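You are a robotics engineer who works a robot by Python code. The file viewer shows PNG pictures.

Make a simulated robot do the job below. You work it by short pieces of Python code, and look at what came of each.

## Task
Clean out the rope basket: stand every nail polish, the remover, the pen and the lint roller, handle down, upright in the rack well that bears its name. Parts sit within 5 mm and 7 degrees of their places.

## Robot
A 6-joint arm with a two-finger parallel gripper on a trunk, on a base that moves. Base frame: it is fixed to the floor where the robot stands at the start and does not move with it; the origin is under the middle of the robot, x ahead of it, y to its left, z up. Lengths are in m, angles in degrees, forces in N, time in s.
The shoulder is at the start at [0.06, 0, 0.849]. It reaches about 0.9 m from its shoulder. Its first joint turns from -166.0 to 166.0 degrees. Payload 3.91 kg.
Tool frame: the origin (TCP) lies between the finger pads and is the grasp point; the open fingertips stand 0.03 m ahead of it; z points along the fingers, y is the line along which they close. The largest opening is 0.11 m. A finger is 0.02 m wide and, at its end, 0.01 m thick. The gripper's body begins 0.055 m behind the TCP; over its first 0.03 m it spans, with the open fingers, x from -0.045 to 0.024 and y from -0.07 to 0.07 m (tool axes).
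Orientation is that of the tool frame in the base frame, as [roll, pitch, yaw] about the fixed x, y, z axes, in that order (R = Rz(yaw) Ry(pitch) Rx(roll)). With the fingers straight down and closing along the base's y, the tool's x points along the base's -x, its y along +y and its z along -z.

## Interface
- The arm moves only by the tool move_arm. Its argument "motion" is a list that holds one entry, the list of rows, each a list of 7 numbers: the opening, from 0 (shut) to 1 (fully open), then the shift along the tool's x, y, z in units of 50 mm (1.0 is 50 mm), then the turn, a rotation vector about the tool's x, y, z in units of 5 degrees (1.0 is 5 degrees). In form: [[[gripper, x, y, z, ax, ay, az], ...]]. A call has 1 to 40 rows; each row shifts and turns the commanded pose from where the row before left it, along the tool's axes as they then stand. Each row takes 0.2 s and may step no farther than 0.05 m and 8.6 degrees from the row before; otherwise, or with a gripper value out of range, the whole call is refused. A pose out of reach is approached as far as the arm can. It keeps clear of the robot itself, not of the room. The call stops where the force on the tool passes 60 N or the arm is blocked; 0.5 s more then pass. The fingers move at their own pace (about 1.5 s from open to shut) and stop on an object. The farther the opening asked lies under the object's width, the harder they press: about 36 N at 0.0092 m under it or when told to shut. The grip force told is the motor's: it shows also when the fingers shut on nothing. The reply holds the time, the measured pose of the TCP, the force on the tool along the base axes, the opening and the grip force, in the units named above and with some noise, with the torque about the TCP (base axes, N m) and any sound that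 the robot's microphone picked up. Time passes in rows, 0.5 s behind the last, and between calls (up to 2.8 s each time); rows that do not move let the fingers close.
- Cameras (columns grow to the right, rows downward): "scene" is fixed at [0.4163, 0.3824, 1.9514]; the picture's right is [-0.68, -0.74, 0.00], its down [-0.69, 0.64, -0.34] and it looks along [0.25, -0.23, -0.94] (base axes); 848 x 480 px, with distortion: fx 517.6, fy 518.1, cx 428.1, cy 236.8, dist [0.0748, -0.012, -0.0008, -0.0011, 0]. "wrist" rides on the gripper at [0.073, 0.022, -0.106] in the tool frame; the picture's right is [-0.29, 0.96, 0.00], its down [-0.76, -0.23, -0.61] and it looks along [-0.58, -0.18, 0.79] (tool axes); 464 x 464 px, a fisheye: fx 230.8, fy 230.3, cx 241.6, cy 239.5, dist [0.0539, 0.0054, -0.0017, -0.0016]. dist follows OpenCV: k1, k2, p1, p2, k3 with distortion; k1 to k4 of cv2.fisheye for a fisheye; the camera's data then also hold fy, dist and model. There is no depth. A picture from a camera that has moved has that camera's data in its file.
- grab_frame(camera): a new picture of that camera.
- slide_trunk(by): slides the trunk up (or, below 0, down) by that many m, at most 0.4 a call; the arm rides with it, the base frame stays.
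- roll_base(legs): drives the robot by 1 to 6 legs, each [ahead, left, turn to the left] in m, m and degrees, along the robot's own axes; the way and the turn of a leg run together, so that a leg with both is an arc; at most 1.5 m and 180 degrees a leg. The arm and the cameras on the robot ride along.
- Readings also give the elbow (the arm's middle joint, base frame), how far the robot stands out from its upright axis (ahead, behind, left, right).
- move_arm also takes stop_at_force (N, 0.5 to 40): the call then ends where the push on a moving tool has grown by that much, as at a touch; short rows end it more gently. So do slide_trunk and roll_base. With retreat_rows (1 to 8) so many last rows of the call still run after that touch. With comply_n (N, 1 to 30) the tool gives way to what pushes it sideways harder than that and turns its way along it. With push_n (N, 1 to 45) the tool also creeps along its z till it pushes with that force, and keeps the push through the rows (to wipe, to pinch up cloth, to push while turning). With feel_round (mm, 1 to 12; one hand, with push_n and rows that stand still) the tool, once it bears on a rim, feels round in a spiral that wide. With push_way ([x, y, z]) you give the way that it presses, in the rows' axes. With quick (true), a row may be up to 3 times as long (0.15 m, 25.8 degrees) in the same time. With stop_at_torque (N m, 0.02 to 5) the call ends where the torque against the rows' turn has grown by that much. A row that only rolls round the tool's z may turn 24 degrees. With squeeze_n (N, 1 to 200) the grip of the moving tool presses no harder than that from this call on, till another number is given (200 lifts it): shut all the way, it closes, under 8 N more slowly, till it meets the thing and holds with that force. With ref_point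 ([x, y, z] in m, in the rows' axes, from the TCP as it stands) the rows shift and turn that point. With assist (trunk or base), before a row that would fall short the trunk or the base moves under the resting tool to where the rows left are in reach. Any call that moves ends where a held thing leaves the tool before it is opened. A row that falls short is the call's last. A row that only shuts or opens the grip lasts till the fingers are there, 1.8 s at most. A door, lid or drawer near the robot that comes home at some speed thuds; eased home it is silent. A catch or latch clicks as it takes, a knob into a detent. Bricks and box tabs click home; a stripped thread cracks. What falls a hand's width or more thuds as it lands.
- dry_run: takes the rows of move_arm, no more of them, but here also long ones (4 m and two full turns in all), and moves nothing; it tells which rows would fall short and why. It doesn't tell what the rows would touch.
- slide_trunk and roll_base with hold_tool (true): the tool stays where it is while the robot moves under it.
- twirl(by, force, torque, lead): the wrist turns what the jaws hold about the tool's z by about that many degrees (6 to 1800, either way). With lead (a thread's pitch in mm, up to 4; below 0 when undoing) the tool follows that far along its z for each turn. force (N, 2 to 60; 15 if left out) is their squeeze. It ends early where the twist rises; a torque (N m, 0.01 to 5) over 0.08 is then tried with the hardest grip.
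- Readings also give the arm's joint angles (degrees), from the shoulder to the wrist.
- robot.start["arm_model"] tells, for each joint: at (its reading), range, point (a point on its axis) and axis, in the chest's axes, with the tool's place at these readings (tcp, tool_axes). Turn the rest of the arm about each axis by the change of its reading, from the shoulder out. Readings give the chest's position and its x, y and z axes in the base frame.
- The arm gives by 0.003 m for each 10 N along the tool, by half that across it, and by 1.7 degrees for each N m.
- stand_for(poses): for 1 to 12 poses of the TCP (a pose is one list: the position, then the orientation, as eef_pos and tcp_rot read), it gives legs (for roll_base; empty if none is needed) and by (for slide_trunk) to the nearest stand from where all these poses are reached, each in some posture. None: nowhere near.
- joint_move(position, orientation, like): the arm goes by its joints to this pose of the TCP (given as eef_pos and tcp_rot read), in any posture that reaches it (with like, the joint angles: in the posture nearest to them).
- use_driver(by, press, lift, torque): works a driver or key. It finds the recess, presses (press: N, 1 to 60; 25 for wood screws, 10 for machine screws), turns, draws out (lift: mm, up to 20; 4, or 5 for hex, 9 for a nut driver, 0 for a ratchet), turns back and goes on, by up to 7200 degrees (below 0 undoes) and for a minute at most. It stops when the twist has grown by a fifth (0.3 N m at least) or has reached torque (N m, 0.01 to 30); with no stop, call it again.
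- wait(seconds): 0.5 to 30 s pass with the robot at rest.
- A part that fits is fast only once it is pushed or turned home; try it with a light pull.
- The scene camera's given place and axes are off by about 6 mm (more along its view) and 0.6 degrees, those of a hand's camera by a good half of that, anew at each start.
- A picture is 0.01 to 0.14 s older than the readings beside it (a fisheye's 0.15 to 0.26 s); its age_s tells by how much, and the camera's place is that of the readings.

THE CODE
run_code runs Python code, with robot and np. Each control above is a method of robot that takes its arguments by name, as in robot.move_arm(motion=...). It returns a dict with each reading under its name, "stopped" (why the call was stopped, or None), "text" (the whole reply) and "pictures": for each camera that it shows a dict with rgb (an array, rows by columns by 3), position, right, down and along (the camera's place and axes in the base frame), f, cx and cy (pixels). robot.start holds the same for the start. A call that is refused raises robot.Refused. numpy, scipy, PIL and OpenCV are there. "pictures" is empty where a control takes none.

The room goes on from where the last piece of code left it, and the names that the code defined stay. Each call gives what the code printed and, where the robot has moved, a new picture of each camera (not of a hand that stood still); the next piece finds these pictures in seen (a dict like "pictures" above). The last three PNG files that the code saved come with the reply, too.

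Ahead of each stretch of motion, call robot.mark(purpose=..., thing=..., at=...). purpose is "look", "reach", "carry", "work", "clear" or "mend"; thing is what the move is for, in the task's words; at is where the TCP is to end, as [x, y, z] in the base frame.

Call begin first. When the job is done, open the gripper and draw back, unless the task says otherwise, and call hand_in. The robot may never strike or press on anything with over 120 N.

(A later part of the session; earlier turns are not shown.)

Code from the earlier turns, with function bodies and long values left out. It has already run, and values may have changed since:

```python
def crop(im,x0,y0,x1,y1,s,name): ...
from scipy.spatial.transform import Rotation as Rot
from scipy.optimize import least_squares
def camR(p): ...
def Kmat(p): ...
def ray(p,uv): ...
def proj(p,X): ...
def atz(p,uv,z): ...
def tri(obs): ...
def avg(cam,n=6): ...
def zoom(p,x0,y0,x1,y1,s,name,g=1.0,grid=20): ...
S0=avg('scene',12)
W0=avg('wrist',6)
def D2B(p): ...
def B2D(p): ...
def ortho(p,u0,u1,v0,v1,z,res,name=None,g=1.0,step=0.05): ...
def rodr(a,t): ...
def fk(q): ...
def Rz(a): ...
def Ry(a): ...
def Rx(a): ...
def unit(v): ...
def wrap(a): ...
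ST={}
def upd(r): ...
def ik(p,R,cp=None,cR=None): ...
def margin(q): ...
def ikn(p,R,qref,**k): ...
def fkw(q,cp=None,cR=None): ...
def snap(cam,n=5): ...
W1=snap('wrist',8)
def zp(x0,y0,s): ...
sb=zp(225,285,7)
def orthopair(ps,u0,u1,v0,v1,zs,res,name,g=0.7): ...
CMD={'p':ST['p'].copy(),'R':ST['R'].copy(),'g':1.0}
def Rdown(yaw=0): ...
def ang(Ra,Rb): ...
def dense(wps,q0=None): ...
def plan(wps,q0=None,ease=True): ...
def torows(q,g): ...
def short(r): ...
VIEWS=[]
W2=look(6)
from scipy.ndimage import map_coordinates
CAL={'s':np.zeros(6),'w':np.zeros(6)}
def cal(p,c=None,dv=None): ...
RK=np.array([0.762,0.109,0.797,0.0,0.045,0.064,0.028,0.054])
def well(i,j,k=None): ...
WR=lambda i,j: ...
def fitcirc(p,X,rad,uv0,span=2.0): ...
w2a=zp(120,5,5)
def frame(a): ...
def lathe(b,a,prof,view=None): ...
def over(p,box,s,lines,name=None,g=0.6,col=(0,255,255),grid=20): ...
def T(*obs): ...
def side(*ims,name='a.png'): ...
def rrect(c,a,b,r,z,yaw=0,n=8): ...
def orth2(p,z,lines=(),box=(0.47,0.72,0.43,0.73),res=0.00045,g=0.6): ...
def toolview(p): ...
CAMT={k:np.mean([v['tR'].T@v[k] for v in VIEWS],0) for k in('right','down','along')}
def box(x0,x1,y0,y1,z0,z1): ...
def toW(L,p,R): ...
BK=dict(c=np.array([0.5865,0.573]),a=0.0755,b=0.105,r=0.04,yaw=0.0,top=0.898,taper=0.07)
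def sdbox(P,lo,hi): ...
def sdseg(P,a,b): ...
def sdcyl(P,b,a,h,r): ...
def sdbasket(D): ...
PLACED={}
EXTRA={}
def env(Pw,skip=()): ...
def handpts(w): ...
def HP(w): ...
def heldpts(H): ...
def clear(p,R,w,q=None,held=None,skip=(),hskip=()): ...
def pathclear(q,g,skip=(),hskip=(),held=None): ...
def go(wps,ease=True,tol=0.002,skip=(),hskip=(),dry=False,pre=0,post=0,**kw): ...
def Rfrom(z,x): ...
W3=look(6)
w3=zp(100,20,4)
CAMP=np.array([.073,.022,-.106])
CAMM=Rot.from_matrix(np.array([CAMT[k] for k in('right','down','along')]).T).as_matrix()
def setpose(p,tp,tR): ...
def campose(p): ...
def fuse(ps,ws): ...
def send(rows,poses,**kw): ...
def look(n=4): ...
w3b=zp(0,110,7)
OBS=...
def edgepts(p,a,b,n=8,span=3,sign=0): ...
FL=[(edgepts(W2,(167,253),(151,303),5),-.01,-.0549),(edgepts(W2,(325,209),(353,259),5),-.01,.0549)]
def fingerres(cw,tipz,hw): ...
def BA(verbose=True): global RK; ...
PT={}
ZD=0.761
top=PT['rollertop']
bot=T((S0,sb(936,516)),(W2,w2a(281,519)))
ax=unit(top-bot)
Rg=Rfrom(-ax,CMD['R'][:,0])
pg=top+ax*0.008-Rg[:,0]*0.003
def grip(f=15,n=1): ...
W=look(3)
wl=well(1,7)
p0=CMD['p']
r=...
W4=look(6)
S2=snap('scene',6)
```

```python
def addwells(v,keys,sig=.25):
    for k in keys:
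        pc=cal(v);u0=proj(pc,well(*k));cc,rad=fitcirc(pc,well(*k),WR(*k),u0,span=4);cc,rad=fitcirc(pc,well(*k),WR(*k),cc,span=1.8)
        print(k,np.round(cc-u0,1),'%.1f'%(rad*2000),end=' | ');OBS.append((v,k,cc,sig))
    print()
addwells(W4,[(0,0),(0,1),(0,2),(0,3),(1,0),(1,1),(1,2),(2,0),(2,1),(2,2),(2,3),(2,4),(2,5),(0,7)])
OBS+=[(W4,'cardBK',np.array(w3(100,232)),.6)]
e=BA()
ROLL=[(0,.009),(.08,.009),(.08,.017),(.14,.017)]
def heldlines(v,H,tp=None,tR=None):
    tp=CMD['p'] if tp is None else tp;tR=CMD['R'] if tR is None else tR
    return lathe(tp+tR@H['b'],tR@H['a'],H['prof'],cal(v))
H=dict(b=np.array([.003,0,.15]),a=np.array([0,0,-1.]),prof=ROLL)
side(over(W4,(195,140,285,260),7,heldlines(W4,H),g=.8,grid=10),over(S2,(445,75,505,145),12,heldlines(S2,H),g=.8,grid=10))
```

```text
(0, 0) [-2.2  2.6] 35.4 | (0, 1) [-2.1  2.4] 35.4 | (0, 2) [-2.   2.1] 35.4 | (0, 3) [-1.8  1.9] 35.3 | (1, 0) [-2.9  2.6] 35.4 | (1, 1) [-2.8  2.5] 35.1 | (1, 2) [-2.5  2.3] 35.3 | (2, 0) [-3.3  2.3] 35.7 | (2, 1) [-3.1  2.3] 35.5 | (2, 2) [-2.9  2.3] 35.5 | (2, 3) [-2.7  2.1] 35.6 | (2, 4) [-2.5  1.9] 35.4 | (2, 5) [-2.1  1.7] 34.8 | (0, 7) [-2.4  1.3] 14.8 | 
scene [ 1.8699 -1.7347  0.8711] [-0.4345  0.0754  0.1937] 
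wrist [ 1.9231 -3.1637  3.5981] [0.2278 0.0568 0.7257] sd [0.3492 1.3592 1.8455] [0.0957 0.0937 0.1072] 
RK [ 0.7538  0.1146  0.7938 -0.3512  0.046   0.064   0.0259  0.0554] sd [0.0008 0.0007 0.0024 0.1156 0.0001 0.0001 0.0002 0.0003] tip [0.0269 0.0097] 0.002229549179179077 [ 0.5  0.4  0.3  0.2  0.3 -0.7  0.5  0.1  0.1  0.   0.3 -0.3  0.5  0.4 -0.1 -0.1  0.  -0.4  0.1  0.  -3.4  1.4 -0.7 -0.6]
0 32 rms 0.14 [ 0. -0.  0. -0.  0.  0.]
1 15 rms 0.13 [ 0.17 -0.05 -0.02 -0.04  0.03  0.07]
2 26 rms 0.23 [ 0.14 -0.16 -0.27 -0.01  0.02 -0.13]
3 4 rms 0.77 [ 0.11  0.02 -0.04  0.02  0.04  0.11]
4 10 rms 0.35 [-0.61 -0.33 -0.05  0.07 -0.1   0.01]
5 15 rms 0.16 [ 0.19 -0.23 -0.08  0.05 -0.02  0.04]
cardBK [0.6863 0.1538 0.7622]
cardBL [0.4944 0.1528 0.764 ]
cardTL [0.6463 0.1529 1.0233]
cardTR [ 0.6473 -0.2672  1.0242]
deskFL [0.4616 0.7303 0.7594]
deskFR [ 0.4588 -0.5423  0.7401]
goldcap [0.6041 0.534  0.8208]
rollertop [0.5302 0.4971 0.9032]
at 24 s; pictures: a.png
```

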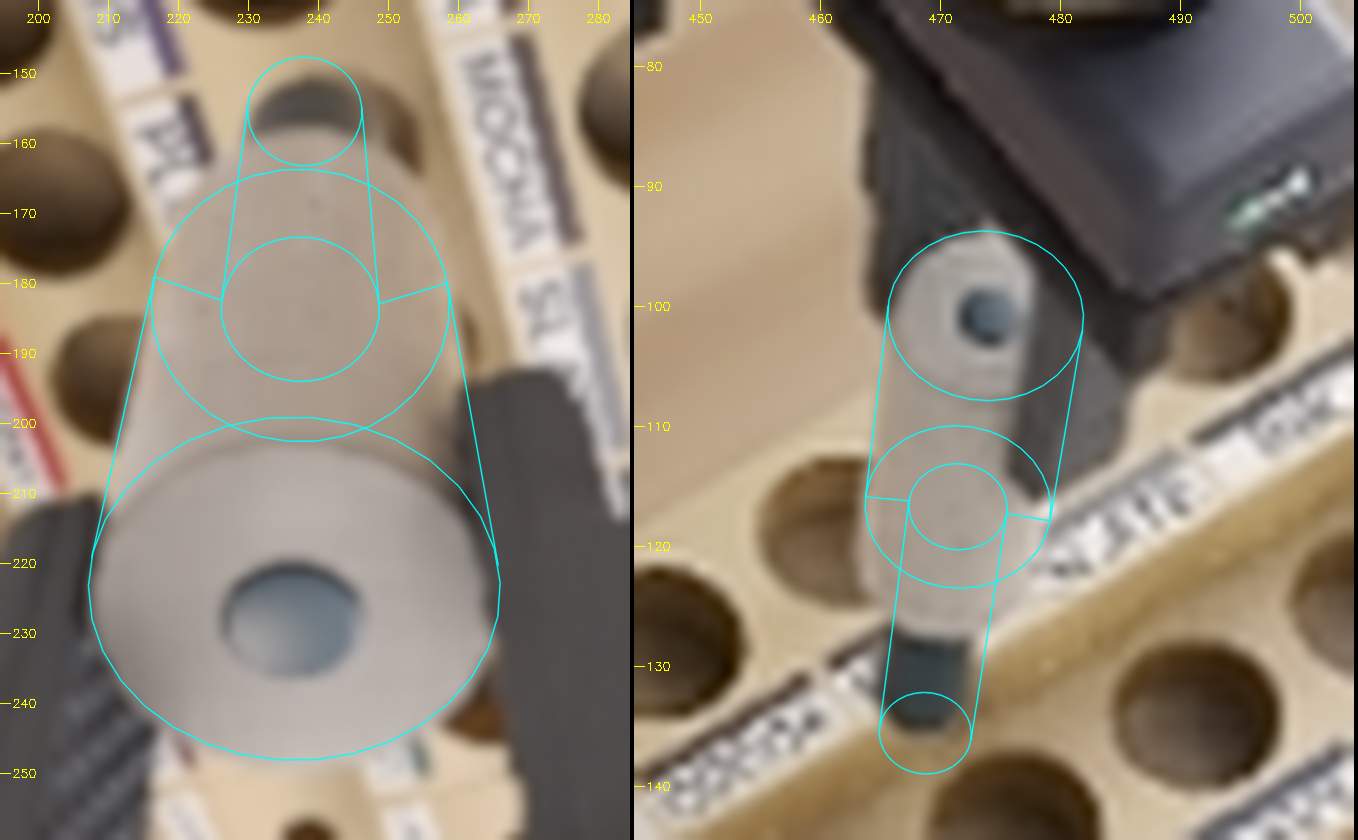

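```python
def sdcone(P,b,a,h0,h1,r0,r1,rr=0.001):
    t=(P-b)@a;rho=np.linalg.norm(P-b-t[...,None]*a,axis=-1);k=(r1-r0)/(h1-h0)
    d=(rho-(r0+k*(t-h0)))/np.hypot(1,k)+rr;e=np.abs(t-(h0+h1)/2)-(h1-h0)/2+rr
    return np.hypot(np.maximum(d,0),np.maximum(e,0))+np.minimum(np.maximum(d,e),0)-rr
def raymin(v,uvs,fn,c):
    pc=cal(v);d=np.atleast_2d(ray(pc,np.array(uvs,float)));o=np.array(pc['position']);t0=(c-o)@d.T
    ts=t0[:,None]+np.linspace(-.1,.1,81);s=fn(o+d[:,None]*ts[...,None]);t1=ts[np.arange(len(d)),s.argmin(1)]
    ts=t1[:,None]+np.linspace(-.003,.003,31);s=fn(o+d[:,None]*ts[...,None])
    return s.min(1)/t1*pc['f']   # px
za=zp(195,140,7);zb=lambda x,y:zp(445,75,12)(x-634,y)
def res(x):
    tp=CMD['p']+CMD['R']@x[:3];a=CMD['R']@unit([x[3],x[4],1])
    roll=lambda P:sdcone(P,tp,a,0,x[5],x[7],x[7]);han=lambda P:sdcone(P,tp,a,x[5],x[6],x[8],x[8],.003)
    return np.r_[raymin(W4,[za(*p) for p in[(310,127),(250,145),(370,148),(150,290),(118,400),(440,290),(455,400),(295,765),(150,710),(430,715)]],roll,tp),raymin(W4,[za(*p) for p in[(315,80),(262,105),(358,105)]],han,tp),
      3*raymin(S2,[zb(*p) for p in[(875,420),(858,550),(925,637),(880,612),(990,620),(985,230),(888,310)]],roll,tp),3*raymin(S2,[zb(*p) for p in[(887,680),(968,680),(922,733)]],han,tp),x[1]/.001,x[4]/.015,(x[7]-.0168)/.0005]
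s=least_squares(res,[.003,0,.01,0,0,.08,.128,.017,.0085],x_scale=1e-3,diff_step=None);x=s.x;print(x,np.round(s.fun,1))
a=unit([x[3],x[4],1]);HELD=dict(b=x[:3]+a*x[6],a=-a,prof=[(0,x[8]),(x[6]-x[5],x[8]),(x[6]-x[5]+1e-4,x[7]),(x[6],x[7])]);print(HELD)
side(over(W4,(195,140,285,260),6,heldlines(W4,HELD),g=.8,grid=10),over(S2,(445,75,505,145),10,heldlines(S2,HELD),g=.8,grid=10))
```

```text
[ 0.0035 -0.0005  0.0076  0.0113  0.009   0.0792  0.1654  0.0163  0.0095] [-0.8 -1.8 -0.9  0.2  1.1 -0.2 -0.5  0.5 -0.6  0.3  2.8  0.7  2.1 -0.1 -0.5  1.1  0.6 -0.9  0.3  0.5 -3.2 -1.3 -0.  -0.5  0.6 -0.9]
{'b': array([0.0054, 0.001 , 0.173 ]), 'a': array([-0.0113, -0.009 , -0.9999]), 'prof': [(0, np.float64(0.009508144577018537)), (np.float64(0.08624462150430216), np.float64(0.009508144577018537)), (np.float64(0.08634462150430217), np.float64(0.016330267008976825)), (np.float64(0.16540125661673902), np.float64(0.016330267008976825))]}
at 24 s; pictures: a.png
```

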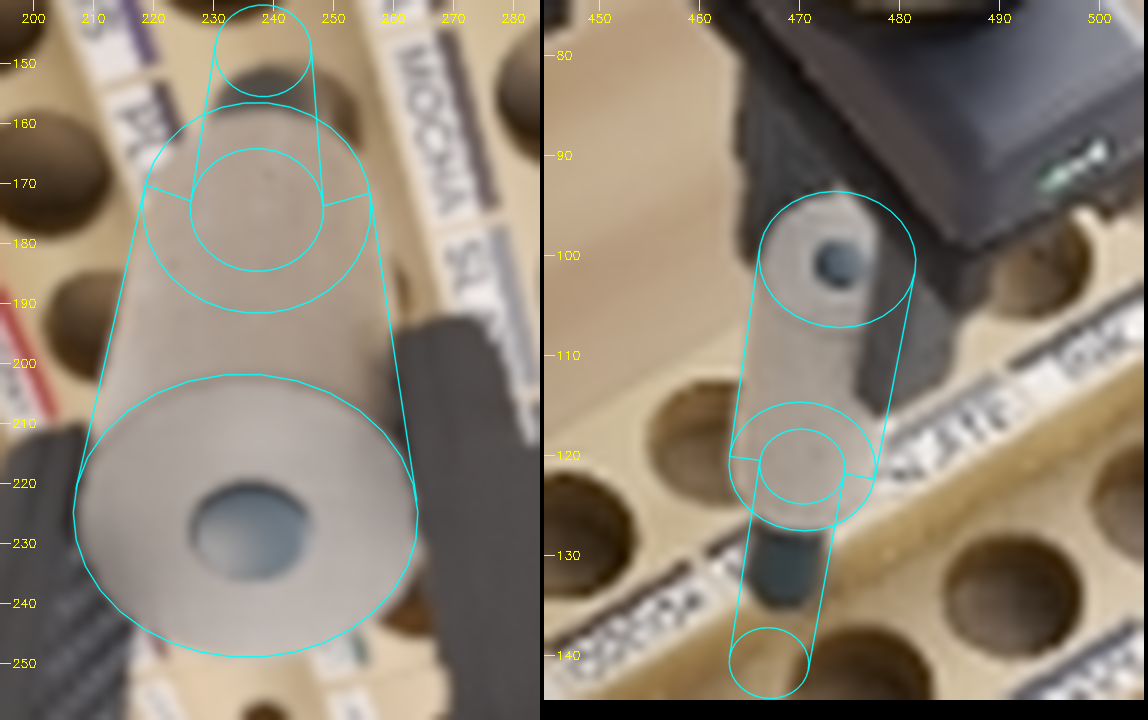

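```python
def raymin(v,uvs,fn,c):
    pc=cal(v);d=np.atleast_2d(ray(pc,np.array(uvs,float)));o=np.array(pc['position']);t0=(c-o)@d.T
    ts=t0[:,None]+np.linspace(-.18,.18,121);s=fn(o+d[:,None]*ts[...,None]);t1=ts[np.arange(len(d)),s.argmin(1)]
    ts=t1[:,None]+np.linspace(-.003,.003,41);s=fn(o+d[:,None]*ts[...,None])
    return s.min(1)/t1*pc['f']
s=least_squares(res,[.003,0,.008,0,0,.079,.128,.0165,.009],x_scale=1e-3);x=s.x;print(x,np.round(s.fun,1))
a=unit([x[3],x[4],1]);HELD=dict(b=x[:3]+a*x[6],a=-a,prof=[(0,x[8]),(x[6]-x[5],x[8]),(x[6]-x[5]+1e-4,x[7]),(x[6],x[7])]);print(HELD['b'])
side(over(W4,(195,140,285,260),5,heldlines(W4,HELD),g=.8,grid=10),over(S2,(445,75,505,145),8,heldlines(S2,HELD),g=.8,grid=10))
```

```text
[ 0.0043 -0.0005  0.0068 -0.0059  0.009   0.0806  0.1328  0.0163  0.0079] [-0.5 -1.5 -0.7  0.4  0.9 -0.2 -0.4  0.3 -1.   0.4  0.2  0.   0.7 -0.2  0.1  1.   0.8 -1.1  0.1 -0.2 -0.1 -0.4 -0.2 -0.5  0.6 -1. ]
[0.0035 0.0007 0.1396]
at 24 s; pictures: a.png
```

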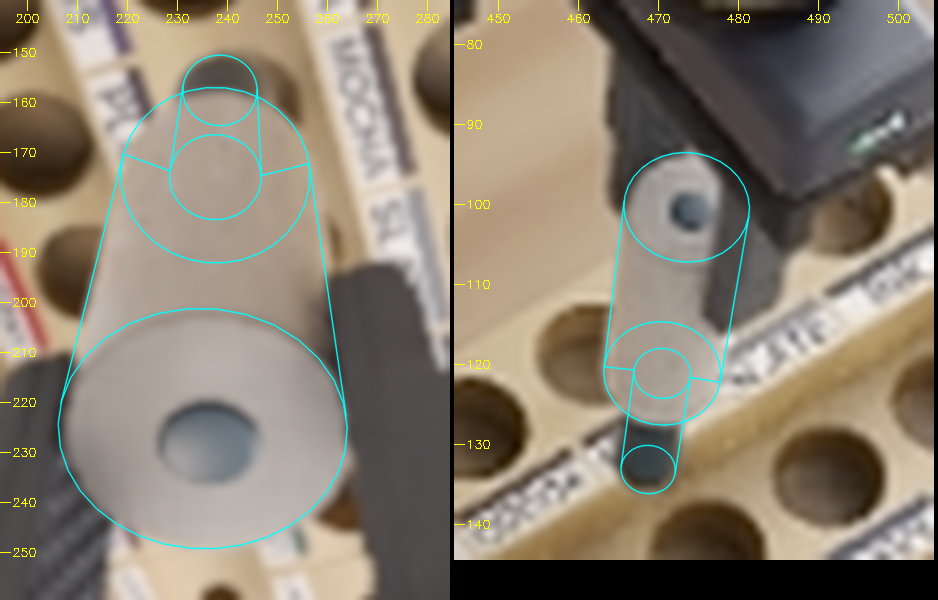

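```python
def upright(H,Rn):
    """nearest tool orientation to Rn that makes the held axis vertical"""
    a=Rn@H['a'];c=np.cross(a,[0,0,1]);n=np.linalg.norm(c)
    return (Rot.from_rotvec(c/n*np.arctan2(n,a[2])).as_matrix() if n>1e-9 else np.eye(3))@Rn
def tcpfor(H,R,base): return np.array(base)-R@H['b']
def welllines(k,depth=0):
    t=np.linspace(0,2*np.pi,33);return [(well(*k)+WR(*k)*.985*np.c_[np.cos(t),np.sin(t),0*t]-[0,0,depth],(255,0,0))]
wl=well(1,7);Rp=upright(HELD,Rdown(-90))
r=go([dict(p=tcpfor(HELD,Rp,wl+[0,0,0.045]),R=Rp,v=0.035),dict(p=tcpfor(HELD,Rp,wl+[0,0,0.012]),v=0.015)])
W5=look(6);S3=snap('scene',4)
side(over(W5,(150,40,340,230),4,heldlines(W5,HELD)+welllines((1,7))+welllines((0,7))+welllines((2,7))+welllines((1,6)),g=.8),over(S3,(510,50,580,140),8,heldlines(S3,HELD)+welllines((1,7)),g=.8,grid=10))
```

```text
rows 11 clear 0.0120 rack held row 11 jmargin 44
t27 D[ 0.8179 -0.2211  0.971 ] err[ 1.5 -0.  -0.3] 0.6deg w0.0325 gf17 F[0.2, -0.1, -0.4] T[0.02, 0.0, 0.0] q[38 53 59  0 69 60] joints allow a turn about the tool's z of: [110.0, -230.0]
at 27 s; pictures: scene, wrist, a.png
```

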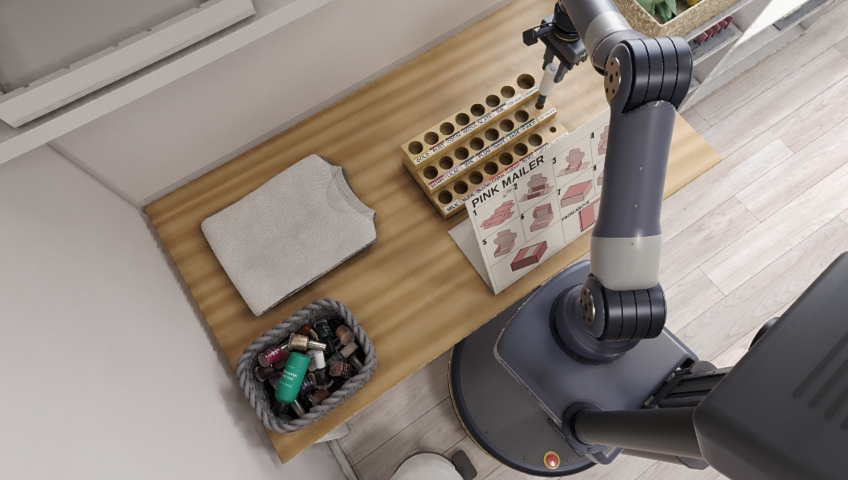

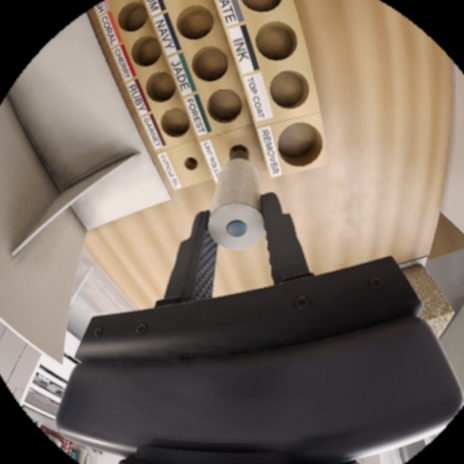

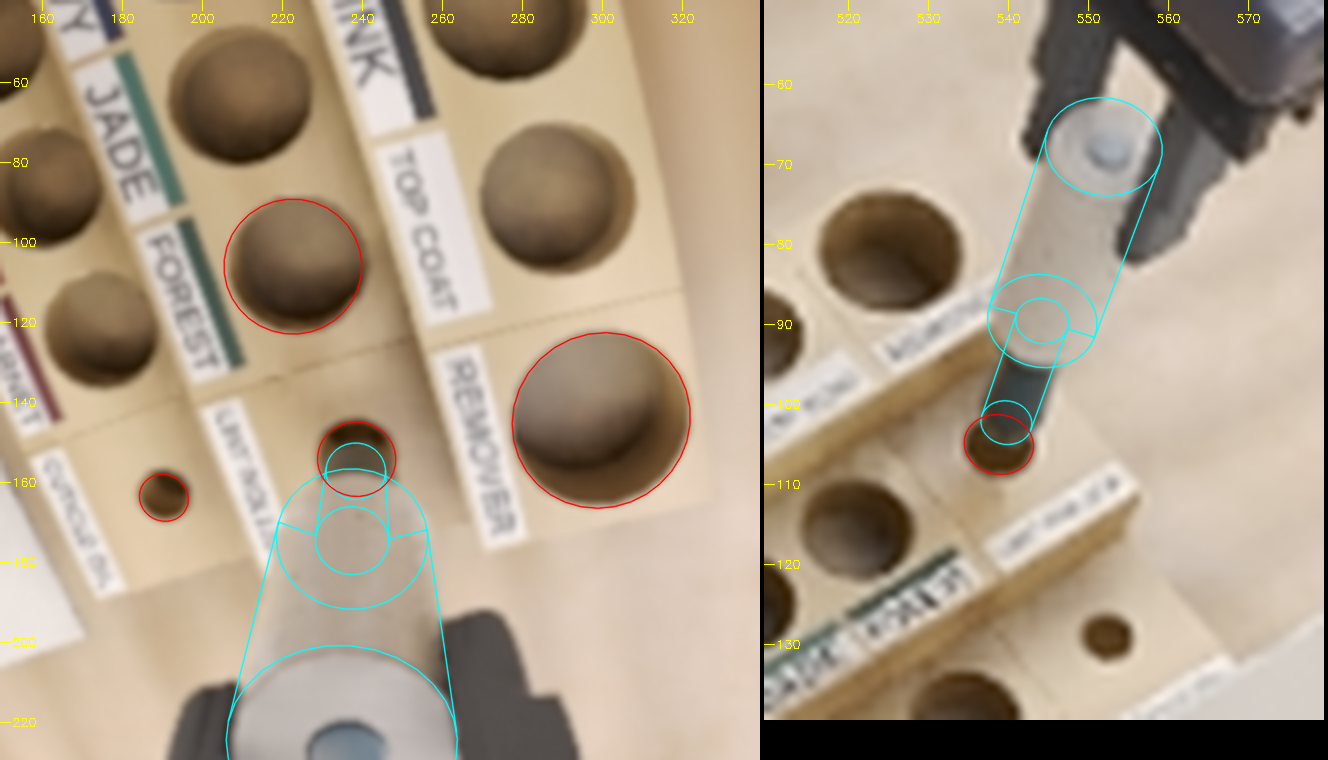

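```python
addwells(W5,[(0,4),(0,5),(0,6),(0,7),(1,4),(1,5),(1,6),(2,5),(2,6),(2,7)])
e=BA(False)
wl=well(1,7)
r=go([dict(p=tcpfor(HELD,Rp,wl+[0,0,0.004]),v=0.006),dict(p=tcpfor(HELD,Rp,wl-[0,0,0.055]),v=0.006)],hskip=('rack',),stop_at_force=3)
print('tip rel. well',B2D(CMD['p']+CMD['R']@HELD['b']-wl))
```

```text
(0, 4) [ 1.6 -0.5] 35.7 | (0, 5) [ 1.6 -0.6] 35.8 | (0, 6) [ 1.6 -0.7] 35.7 | (0, 7) [ 0.2 -0.6] 16.4 | (1, 4) [ 1.5 -0.4] 35.7 | (1, 5) [ 1.5 -0.5] 35.7 | (1, 6) [ 1.5 -0.5] 35.7 | (2, 5) [ 1.5 -0.4] 35.8 | (2, 6) [ 1.6 -0.3] 35.8 | (2, 7) [-0.1 -0.5] 45.2 | 
scene [ 2.3601 -1.9155  1.0456] [-0.4424  0.0392  0.1449] 
wrist [ 1.7975 -3.1076  3.6392] [0.2594 0.0984 0.6632] sd [0.3224 1.3518 1.8407] [0.0867 0.0836 0.0957] 
RK [ 0.7542  0.1148  0.7934 -0.2997  0.046   0.064   0.0259  0.0552] sd [0.0006 0.0005 0.0023 0.0905 0.0001 0.0001 0.0002 0.0002] tip [0.027  0.0097] 0.0022213166857109955 [ 0.4  0.4  0.2  0.2  0.2 -0.6  0.5  0.1  0.1 -0.   0.3 -0.4  0.5  0.4  0.  -0.1  0.1 -0.3  0.1 -0.1 -3.4  1.4 -0.7 -0.6]
  rows 14 clear 0.0033 desk held row 14 jmargin 47
t30 D[ 0.8177 -0.2196  0.9211] err[  1.    1.5 -50.1] 0.4deg w0.0325 gf17 F[0.7, 0.4, 0.5] T[-0.04, -0.01, 0.02] q[38 57 61  0 63 60] STOP: stopped in row 11: the force on the tool changed by as much as was asked; the commanded pose now lies on the row's line, as far along as the tool got joints allow a turn about the tool's z of: [110.0, -230.0] stopped in row 11: the force on the tool changed by as much as was asked; the commanded pose now lies on the row's line, as far along as the tool got
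tip rel. well [-0.0008  0.0015 -0.0378]
at 30 s; pictures: scene, wrist
```

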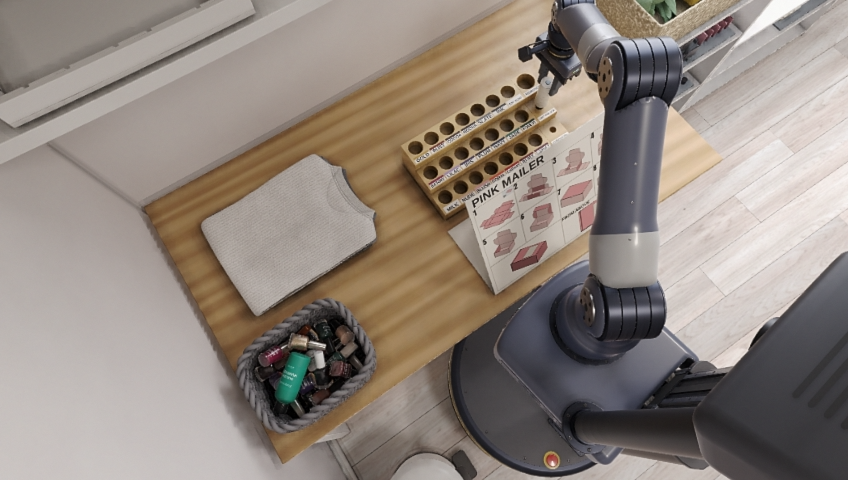

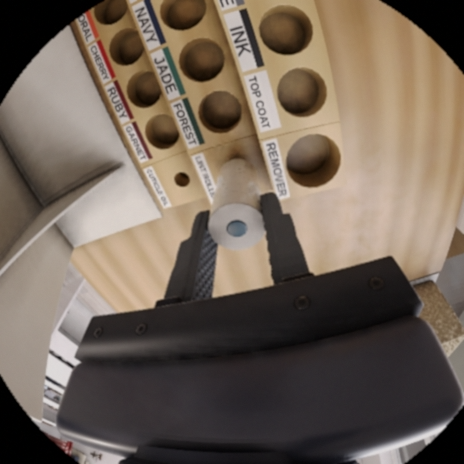

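```python
def well(i,j,k=None):
    k=RK if k is None else k
    loc=np.array([i*k[5]-(0.0015 if j==7 else 0),-(min(j,6)*k[4]+(k[7] if j==7 else 0)),i*k[6]])
    return D2B(k[:3]+Rz(k[3])@loc)
e=BA(False)
def dirv(az,el): az,el=np.radians(az),np.radians(el);return D2B([np.cos(el)*np.cos(az),np.cos(el)*np.sin(az),np.sin(el)])
def azel(a): a=B2D(a);return np.degrees(np.arctan2(a[1],a[0])),np.degrees(np.arcsin(a[2]))
def res(x):
    b=D2B(x[:3]);a=dirv(x[3]*1e3,x[4]*1e3)
    body=lambda P:sdcone(P,b,a,0,x[5],x[6],x[6],.003);cap=lambda P:sdcone(P,b,a,x[5],x[7],x[8],x[8],.002)
    return np.r_[raymin(W2,[w2a(*p) for p in[(700,582),(790,465),(870,370),(830,700),(920,595),(1015,485),(735,700),(790,735),(672,640)]],body,b),raymin(W2,[w2a(*p) for p in[(975,305),(1055,372),(1045,295)]],cap,b),
      2*raymin(S0,[sb(*p) for p in[(445,510),(400,625),(362,725),(590,550),(545,660),(505,770),(485,468),(550,482)]],body,b),2*raymin(S0,[sb(*p) for p in[(352,845),(440,865),(385,900)]],cap,b),
      raymin(W3,[w3(*p) for p in[(940,830),(960,968),(760,1003),(716,920)]],body,b),raymin(W3,[w3(*p) for p in[(1065,850),(1068,922)]],cap,b),(x[5]-.095)/.002]
s=least_squares(res,[.6,.58,.84,.13,-.01,.095,.02,.13,.011],x_scale=1e-3,loss='soft_l1');x=s.x;print(x,np.round(s.fun,1))
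REM=dict(b=D2B(x[:3]),a=dirv(x[3]*1e3,x[4]*1e3),prof=[(0,x[6]),(x[5]-.008,x[6]),(x[5]+.005,x[8]),(x[7],x[8])])
ol=lambda v,O:lathe(O['b'],O['a'],O['prof'],cal(v))
side(over(S3,(235,310,370,430),5,ol(S3,REM)),over(W2,(200,40,360,190),4,ol(W2,REM)),name='a.png')
```

```text
scene [ 2.2468 -2.456   0.6565] [-0.4549  0.0469  0.1723] 
wrist [ 1.7995 -3.2474  3.5969] [0.1977 0.0998 0.7093] sd [0.3214 1.3551 1.8454] [0.0846 0.083  0.0943] 
RK [ 0.7543  0.1144  0.7932 -0.2081  0.046   0.064   0.0261  0.055 ] sd [0.0006 0.0005 0.0023 0.0894 0.0001 0.0001 0.0002 0.0002] tip [0.0269 0.0097] 0.0022272828075100347 [ 0.5  0.4  0.3  0.2  0.3 -0.7  0.5  0.1  0.1  0.   0.3 -0.4  0.5  0.4 -0.  -0.1  0.  -0.4  0.1 -0.  -3.4  1.4 -0.7 -0.6]
[ 0.6112  0.5804  0.8523  0.1258 -0.0106  0.095   0.0213  0.1185  0.0121] [ 0.1  0.3 -0.2 -2.  -1.   0.   1.   0.5 -0.2 -0.  -0.1 -0.6  0.7  0.7  0.5  0.  -0.7 -0.2 -0.5  0.1 -0.1  1.2  0.4  0.9 -0.4  0.3 -0.6 -1.3  0.2
  0. ]
at 30 s; pictures: a.png
```

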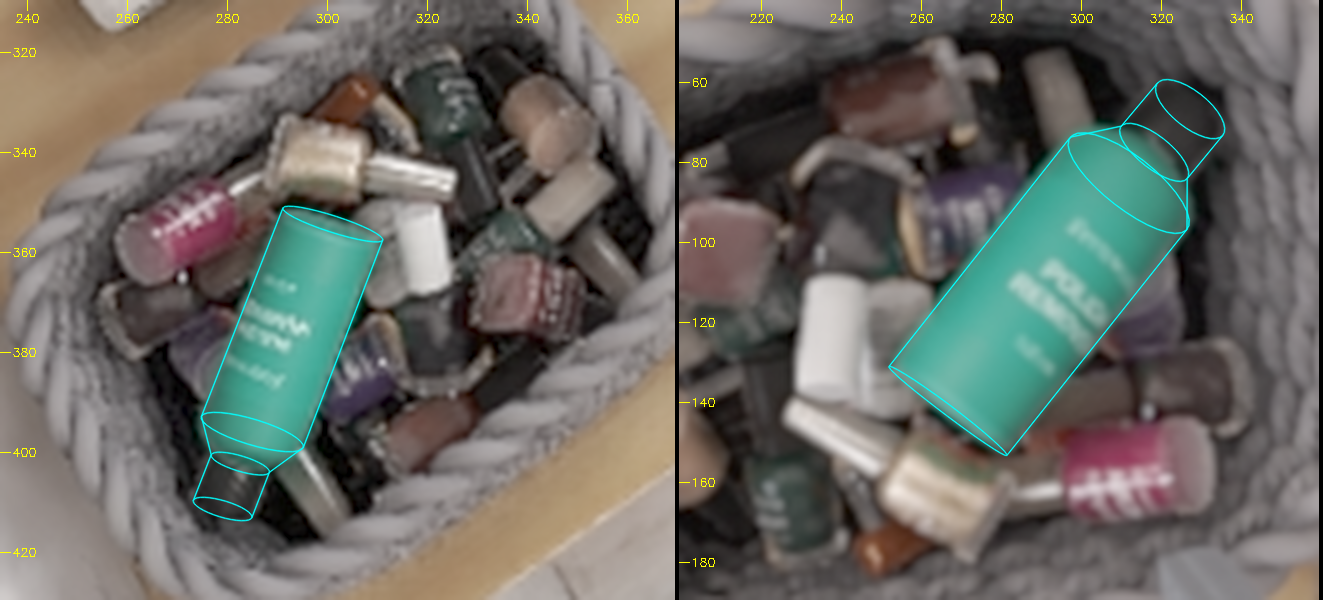

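```python
def graspR(a,alpha,phi,flip):
    dn=np.array([0,0,-1.]);n0=dn-a*(dn@a);n0=unit(n0);n=Rot.from_rotvec(a*np.radians(phi)).apply(n0)
    al=np.radians(alpha);z=-np.cos(al)*a+np.sin(al)*n;x=np.sin(al)*a+np.cos(al)*n   # x: toward the cap side
    return Rfrom(z,x*(-1 if flip else 1))
def inhand(O,p,R): return dict(b=R.T@(O['b']-p),a=R.T@O['a'],prof=O['prof'])
def bestq(p,R,ref=None,mm=3):
    s=[q for q in ik(p,R) if margin(q)>mm]
    if not s: return None
    return min(s,key=lambda q:abs(q[3])+0.2*abs(q[5])) if ref is None else min(s,key=lambda q:np.abs(q-ref).sum())
def placeopts(H,base,w,skip=(),hskip=('rack',),step=10,up=0.05):
    R0=upright(H,Rdown(0));out=[]
    for yaw in range(-180,180,step):
        R=Rz(yaw)@R0;p=tcpfor(H,R,base);q=bestq(p,R);q2=bestq(p+[0,0,up],R)
        if q is None or q2 is None: continue
        c=min(clear(p,R,w,q,None,skip),clear(p+[0,0,up],R,w,q2,None,skip))
        out.append((c,yaw,R,p,q))
    return sorted(out,key=lambda o:-o[0][0])
PLACED['roller']=[(well(1,7)-[0,0,.038],np.array([0,0,1.]),.133,.018)]
for flip in(0,1):
  for h in(0.06,0.075):
    for alpha in(95,85,75,65):
        R=graspR(REM['a'],alpha,0,flip);p=REM['b']+REM['a']*h-R[:,2]*0.016;q=bestq(p,R)
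        if q is None: print(flip,h,alpha,'no ik');continue
        c=clear(p,R,0.058,q);o=placeopts(inhand(REM,p,R),well(2,7)-[0,0,.03],0.055)
        print(flip,h,alpha,'%.3f %s %s'%c,np.round(q),[('%.3f %s %s'%x[0],round(azel(x[2][:,2])[0])) for x in o[:2]])
```

```text
0 0.06 95 -0.001 wall cam [-59.  71.  44.  -5.  67. 124.] [('-0.022 rack body', -50), ('-0.023 card wrist', -40)]
0 0.06 85 -0.017 wall cam [-62.  76.  36. -13.  77. 129.] [('-0.008 rack body', -110), ('-0.008 rack body', -100)]
0 0.06 75 -0.031 wall cam [-65.  82.  26. -20.  89. 131.] [('0.007 rack body', -100), ('0.007 rack body', -90)]
0 0.06 65 -0.049 wall wrist [-67.  90.  11. -27. 102. 129.] [('0.008 roller finger', -120), ('0.008 roller finger', -90)]
0 0.075 95 -0.013 wall cam [-61.  73.  41.  -5.  69. 125.] [('-0.009 roller finger', -50), ('-0.011 rack body', -70)]
0 0.075 85 -0.029 wall cam [-63.  78.  32. -13.  79. 129.] [('0.007 rack body', -100), ('0.007 rack body', -90)]
0 0.075 75 -0.043 wall cam [-66.  84.  21. -20.  91. 131.] [('0.008 roller finger', -90), ('0.007 roller finger', -100)]
0 0.075 65 no ik
1 0.06 95 0.014 basket body [-59.  71.  44.  -5.  67. -56.] [('-0.029 card arm', -110), ('-0.036 card arm', 50)]
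1 0.06 85 0.005 basket body [-62.  76.  36. -13.  77. -51.] [('0.003 card arm', -110), ('-0.004 rack cam', -100)]
1 0.06 75 -0.022 wall wrist [-65.  82.  26. -20.  89. -49.] [('0.007 roller finger', -110), ('-0.002 rack cam', -100)]
1 0.06 65 -0.049 wall wrist [-67.  90.  11. -27. 102. -51.] [('0.008 roller finger', -120), ('0.006 roller finger', -110)]
1 0.075 95 0.005 basket finger [-61.  73.  41.  -5.  69. -55.] [('-0.020 card arm', -110), ('-0.027 rack wrist', -100)]
1 0.075 85 -0.004 wall wrist [-63.  78.  32. -13.  79. -51.] [('0.007 roller finger', -110), ('-0.004 rack cam', -100)]
1 0.075 75 -0.034 wall wrist [-66.  84.  21. -20.  91. -49.] [('0.007 roller finger', -110), ('0.001 card arm', -120)]
1 0.075 65 no ik
at 30 s; pictures: none, as the robot has not moved
```

```python
Ls=[]
for k in[(2,7),(2,6),(1,6),(0,6),(2,5)]:
    Ls+=welllines(k)+[(welllines(k,d)[0][0],c) for d,c in((.02,(0,255,0)),(.03,(0,255,255)))]
W6=look(6)
side(over(W6,(130,50,360,200),6,Ls,g=.5))
res_=[]
for flip in(0,1):
  for h in(0.055,0.065,0.075):
    for alpha in(95,90,85,80,75):
      for phi in(-30,-20,-10,10,20,30):
        R=graspR(REM['a'],alpha,phi,flip);p=REM['b']+REM['a']*h-R[:,2]*0.017;q=bestq(p,R)
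        if q is None: continue
        c=clear(p,R,0.056,q)
        if c[0]<0.002: continue
        o=placeopts(inhand(REM,p,R),well(2,7)-[0,0,.022],0.055)
        if o and o[0][0][0]>0: print(flip,h,alpha,phi,'%.3f %s %s'%c,np.round(q),[('%.3f %s %s'%x[0],round(azel(x[2][:,2])[0])) for x in o[:2]])
```

```text
at 30 s; pictures: a.png
```

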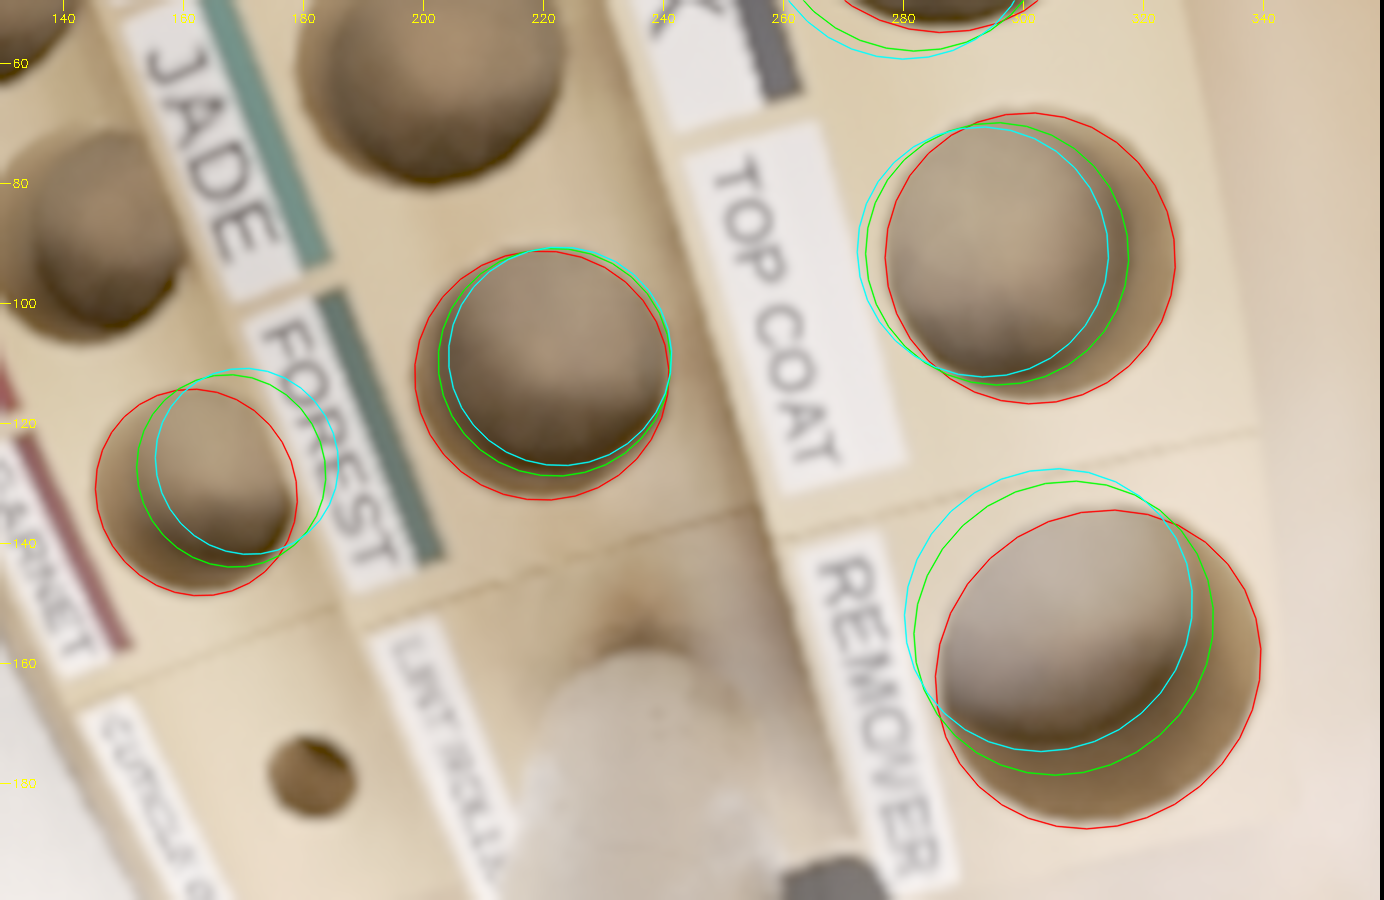

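```python
a=zoom(S0,310,410,390,480,7,None,1,10);b=zoom(W0,305,0,365,140,5,None,1,10);c=zoom(S0,30,130,170,230,4,None,1,20)
side(a,b,c)
for v,uvs in((S0,[(330,443),(348,478),(337,441),(357,478)]),(W0,[(320,20),(326,100),(331,20),(337,100)])):
    for z in(0,0.08): print(z,[np.round(B2D(atz(cal(v),uv,z))[:2],3) for uv in uvs])
for uv in[(50,145),(95,175),(135,203)]:
    print([np.round(B2D(atz(cal(S0),uv,z))[:2],3) for z in(0.7,0.8,0.9,1.0,1.1,1.2)])
```

```text
0 [array([0.488, 0.758]), array([0.36 , 0.763]), array([0.48 , 0.735]), array([0.342, 0.738])]
0.08 [array([0.483, 0.745]), array([0.36 , 0.749]), array([0.475, 0.723]), array([0.343, 0.725])]
0 [array([-0.141,  0.736]), array([0.266, 0.734]), array([-0.142,  0.792]), array([0.268, 0.794])]
0.08 [array([-0.122,  0.708]), array([0.258, 0.706]), array([-0.123,  0.76 ]), array([0.26 , 0.762])]
[array([1.489, 0.863]), array([1.399, 0.829]), array([1.308, 0.794]), array([1.218, 0.76 ]), array([1.127, 0.726]), array([1.037, 0.692])]
[array([1.346, 0.805]), array([1.267, 0.775]), array([1.188, 0.746]), array([1.109, 0.716]), array([1.03 , 0.687]), array([0.951, 0.657])]
[array([1.218, 0.755]), array([1.149, 0.73 ]), array([1.08 , 0.704]), array([1.012, 0.679]), array([0.943, 0.653]), array([0.874, 0.627])]
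at 30 s; pictures: a.png
```

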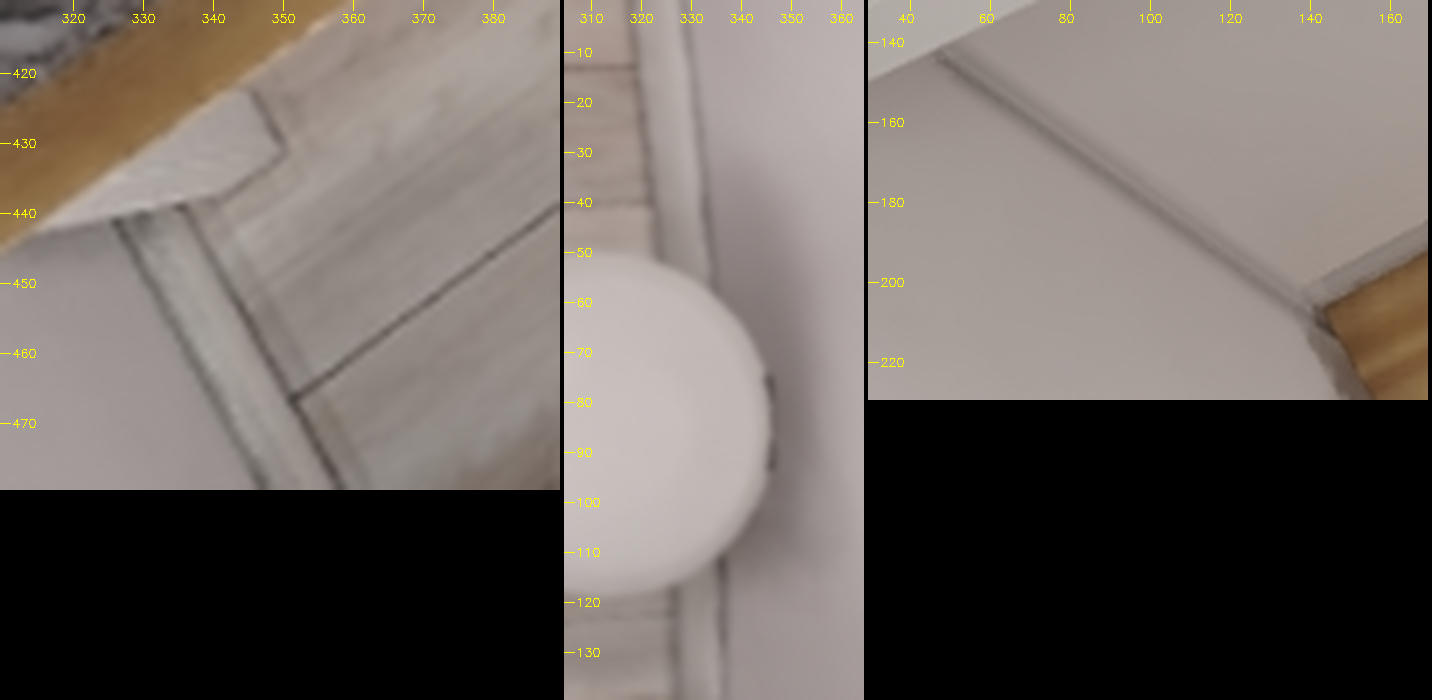

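```python
def env(Pw,skip=()):
    D=B2D(Pw);E={}
    E['desk']=sdbox(D,[0.460,-0.55,0.70],[1.17,0.73,ZD]);E['wall']=0.748-D[...,1];E['basket']=sdbasket(D)
    n=unit([-(1.024-0.763),0,0.646-0.494])
    E['card']=np.maximum(np.maximum((D-[0.493,0,0.763])@n,(D-[0.651,0,1.024])@unit([0.261,0,0.036])),sdbox(D,[0.488,-0.270,0.7],[0.689,0.155,1.026]))
    E['rack']=np.min([sdbox(D,[RK[0]-0.039+i*RK[5],RK[1]-0.363,0.7],[RK[0]+0.026+2*RK[5],RK[1]+0.028,RK[2]+i*RK[6]]) for i in range(3)],0)
    E['sweater']=sdbox(D,[0.765,0.27,0.7],[1.07,0.645,0.792])
    for k,cs in list(PLACED.items())+list(EXTRA.items()):
        if k not in skip: E[k]=np.min([sdcyl(Pw,*c) for c in cs],0)
    return {k:v for k,v in E.items() if k not in skip}
out=[]
for flip in(0,1):
  for h in(0.055,0.065,0.075):
    for alpha in(100,95,90,85,80,75):
      for phi in(-30,-20,-10,0,10,20,30):
        R=graspR(REM['a'],alpha,phi,flip);p=REM['b']+REM['a']*h-R[:,2]*0.017;q=bestq(p,R)
        if q is None: continue
        c=clear(p,R,0.056,q)
        if c[0]<0.001: continue
        o=placeopts(inhand(REM,p,R),well(2,7)-[0,0,.022],0.055)
        if o: out.append((min(c[0],o[0][0][0]),flip,h,alpha,phi,'%.3f %s %s'%c,np.round(q),[('%.3f %s %s'%x[0],round(azel(x[2][:,2])[0])) for x in o[:2]]))
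for o in sorted(out,key=lambda o:-o[0])[:14]: print(*o[1:])
```

```text
1 0.055 85 0 0.007 basket body [-62.  75.  37. -13.  77. -52.] [('0.007 roller finger', -110), ('-0.003 rack cam', -100)]
1 0.065 85 0 0.005 basket body [-63.  76.  35. -13.  78. -51.] [('0.007 roller finger', -110), ('-0.003 rack cam', -100)]
1 0.075 90 0 0.002 basket finger [-62.  75.  37.  -9.  74. -53.] [('0.007 roller finger', -110), ('-0.004 rack cam', -100)]
1 0.055 80 0 0.002 basket body [-63.  78.  33. -17.  82. -50.] [('0.007 roller finger', -110), ('-0.002 rack cam', -100)]
0 0.075 90 -10 0.002 wall cam [-64.  70.  49. -17.  60. 134.] [('0.007 roller finger', -110), ('0.002 roller finger', -70)]
1 0.065 90 0 0.010 basket body [-61.  74.  39.  -9.  73. -53.] [('0.002 card arm', -110), ('-0.010 rack wrist', -100)]
1 0.065 90 10 0.004 basket body [-59.  81.  25.  -4.  88. -57.] [('0.002 card arm', -110), ('-0.010 rack wrist', -100)]
1 0.075 90 -10 0.001 basket body [-64.  70.  49. -17.  60. -46.] [('0.007 roller finger', -110), ('-0.004 rack cam', -100)]
1 0.065 90 -10 0.001 basket body [-63.  69.  51. -17.  59. -47.] [('0.002 card arm', -110), ('-0.010 rack wrist', -100)]
0 0.065 90 -10 0.006 basket body [-63.  69.  51. -17.  59. 133.] [('-0.002 rack body', -110), ('-0.002 rack body', -70)]
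0 0.075 95 -10 0.006 basket body [-63.  68.  52. -13.  55. 130.] [('-0.003 rack body', -70), ('-0.003 rack body', -60)]
0 0.055 85 -10 0.006 basket body [-64.  70.  49. -21.  64. 136.] [('-0.005 rack body', -110), ('-0.005 rack body', -100)]
1 0.075 95 -10 0.004 basket body [-63.  68.  52. -13.  55. -50.] [('-0.008 card arm', -110), ('-0.019 rack wrist', -100)]
1 0.075 95 0 0.006 basket finger [-61.  73.  41.  -5.  69. -55.] [('-0.008 card arm', -110), ('-0.019 rack wrist', -100)]
at 30 s; pictures: none, as the robot has not moved
```

```python
def short(r):
    e=ST['p']-CMD['p']
    s='t%.0f D%s err%s w%.4f gf%.0f F%s T%s q%s'%(r['clock'],B2D(ST['p']),np.round(e*1000,1),r['width'],r['gripper_force'],r['contact_force'],r['torque'],np.round(ST['q']).astype(int))
    if r['stopped']: s+=' STOP: '+str(r['stopped'])[:150]
    ex=[l for l in r['text'].split('\n') if l.split(':')[0] not in('clock','eef_pos','tcp_rot','contact_force','torque','width','gripper_force','joint angles','elbow','trunk travel left (down, up)','robot x, y, heading','stands out','chest position','chest axes',"joints allow a turn about the tool's z of") and not l.startswith('stopped in')]
    print(s,*ex)
def release(w,wps,thing,skip=(),tol=-0.003):
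    global HELD
    HELD=None;g=w/0.11;CMD['g']=g
    robot.mark(purpose='clear',thing=thing,at=[float(x) for x in wps[-1]['p']])
    q,gg=plan(wps);c=pathclear(q,gg,skip);print('  clear %.4f %s %s row %d'%c)
    if c[0]<tol: raise ValueError('collision')
    rows,poses=torows(q,gg)
    return send([[g,0,0,0,0,0,0]]+rows,[(CMD['p'],CMD['R'])]+poses)
def mark(p,t,at): robot.mark(purpose=p,thing=t,at=[float(x) for x in at])
r=release(0.056,[dict(p=CMD['p']+[0,0,0.05],v=0.025)],'lint roller',skip=('roller',))
Rg=graspR(REM['a'],91,-9,0);pg=REM['b']+REM['a']*0.07-Rg[:,2]*0.016;print(clear(pg,Rg,.056))
mark('reach','remover',pg)
r=go([dict(p=D2B([0.80,-0.05,1.03]),R=Rdown(-85),j=1,b=2),dict(p=D2B([0.74,0.30,1.03]),R=Rdown(-70),j=1,b=2),dict(p=pg-Rg[:,2]*0.075+D2B([0,-.004,0]),R=Rg,g=0.62,j=1)])
W7=look(6)
over(W7,(130,60,370,300),4,ol(W7,REM)+toW([(l,(255,255,0)) for l in box(-.01,.01,.028,.038,0,.027)+box(-.01,.01,-.028,-.038,0,.027)],pg,Rg),'a.png');
```

```text
clear 0.0491 rack finger row 1
t31 D[ 0.8169 -0.2198  0.972 ] err[-0.8  0.   0.9] w0.0563 gf0 F[-1.0, 0.4, -0.3] T[-0.01, 0.02, -0.01] q[39 53 59  0 68 59]
(0.0055827909070760955, 'basket', 'body')
  rows 26 clear 0.0068 wall cam row 26 jmargin 40
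t38 D[0.5525 0.6357 0.9267] err[ 1.9 -0.6 -1.3] w0.0678 gf0 F[-0.7, 0.5, 0.5] T[0.01, 0.0, 0.03] q[-64  62  51 -15  66 132]
at 38 s; pictures: scene, wrist, a.png
```

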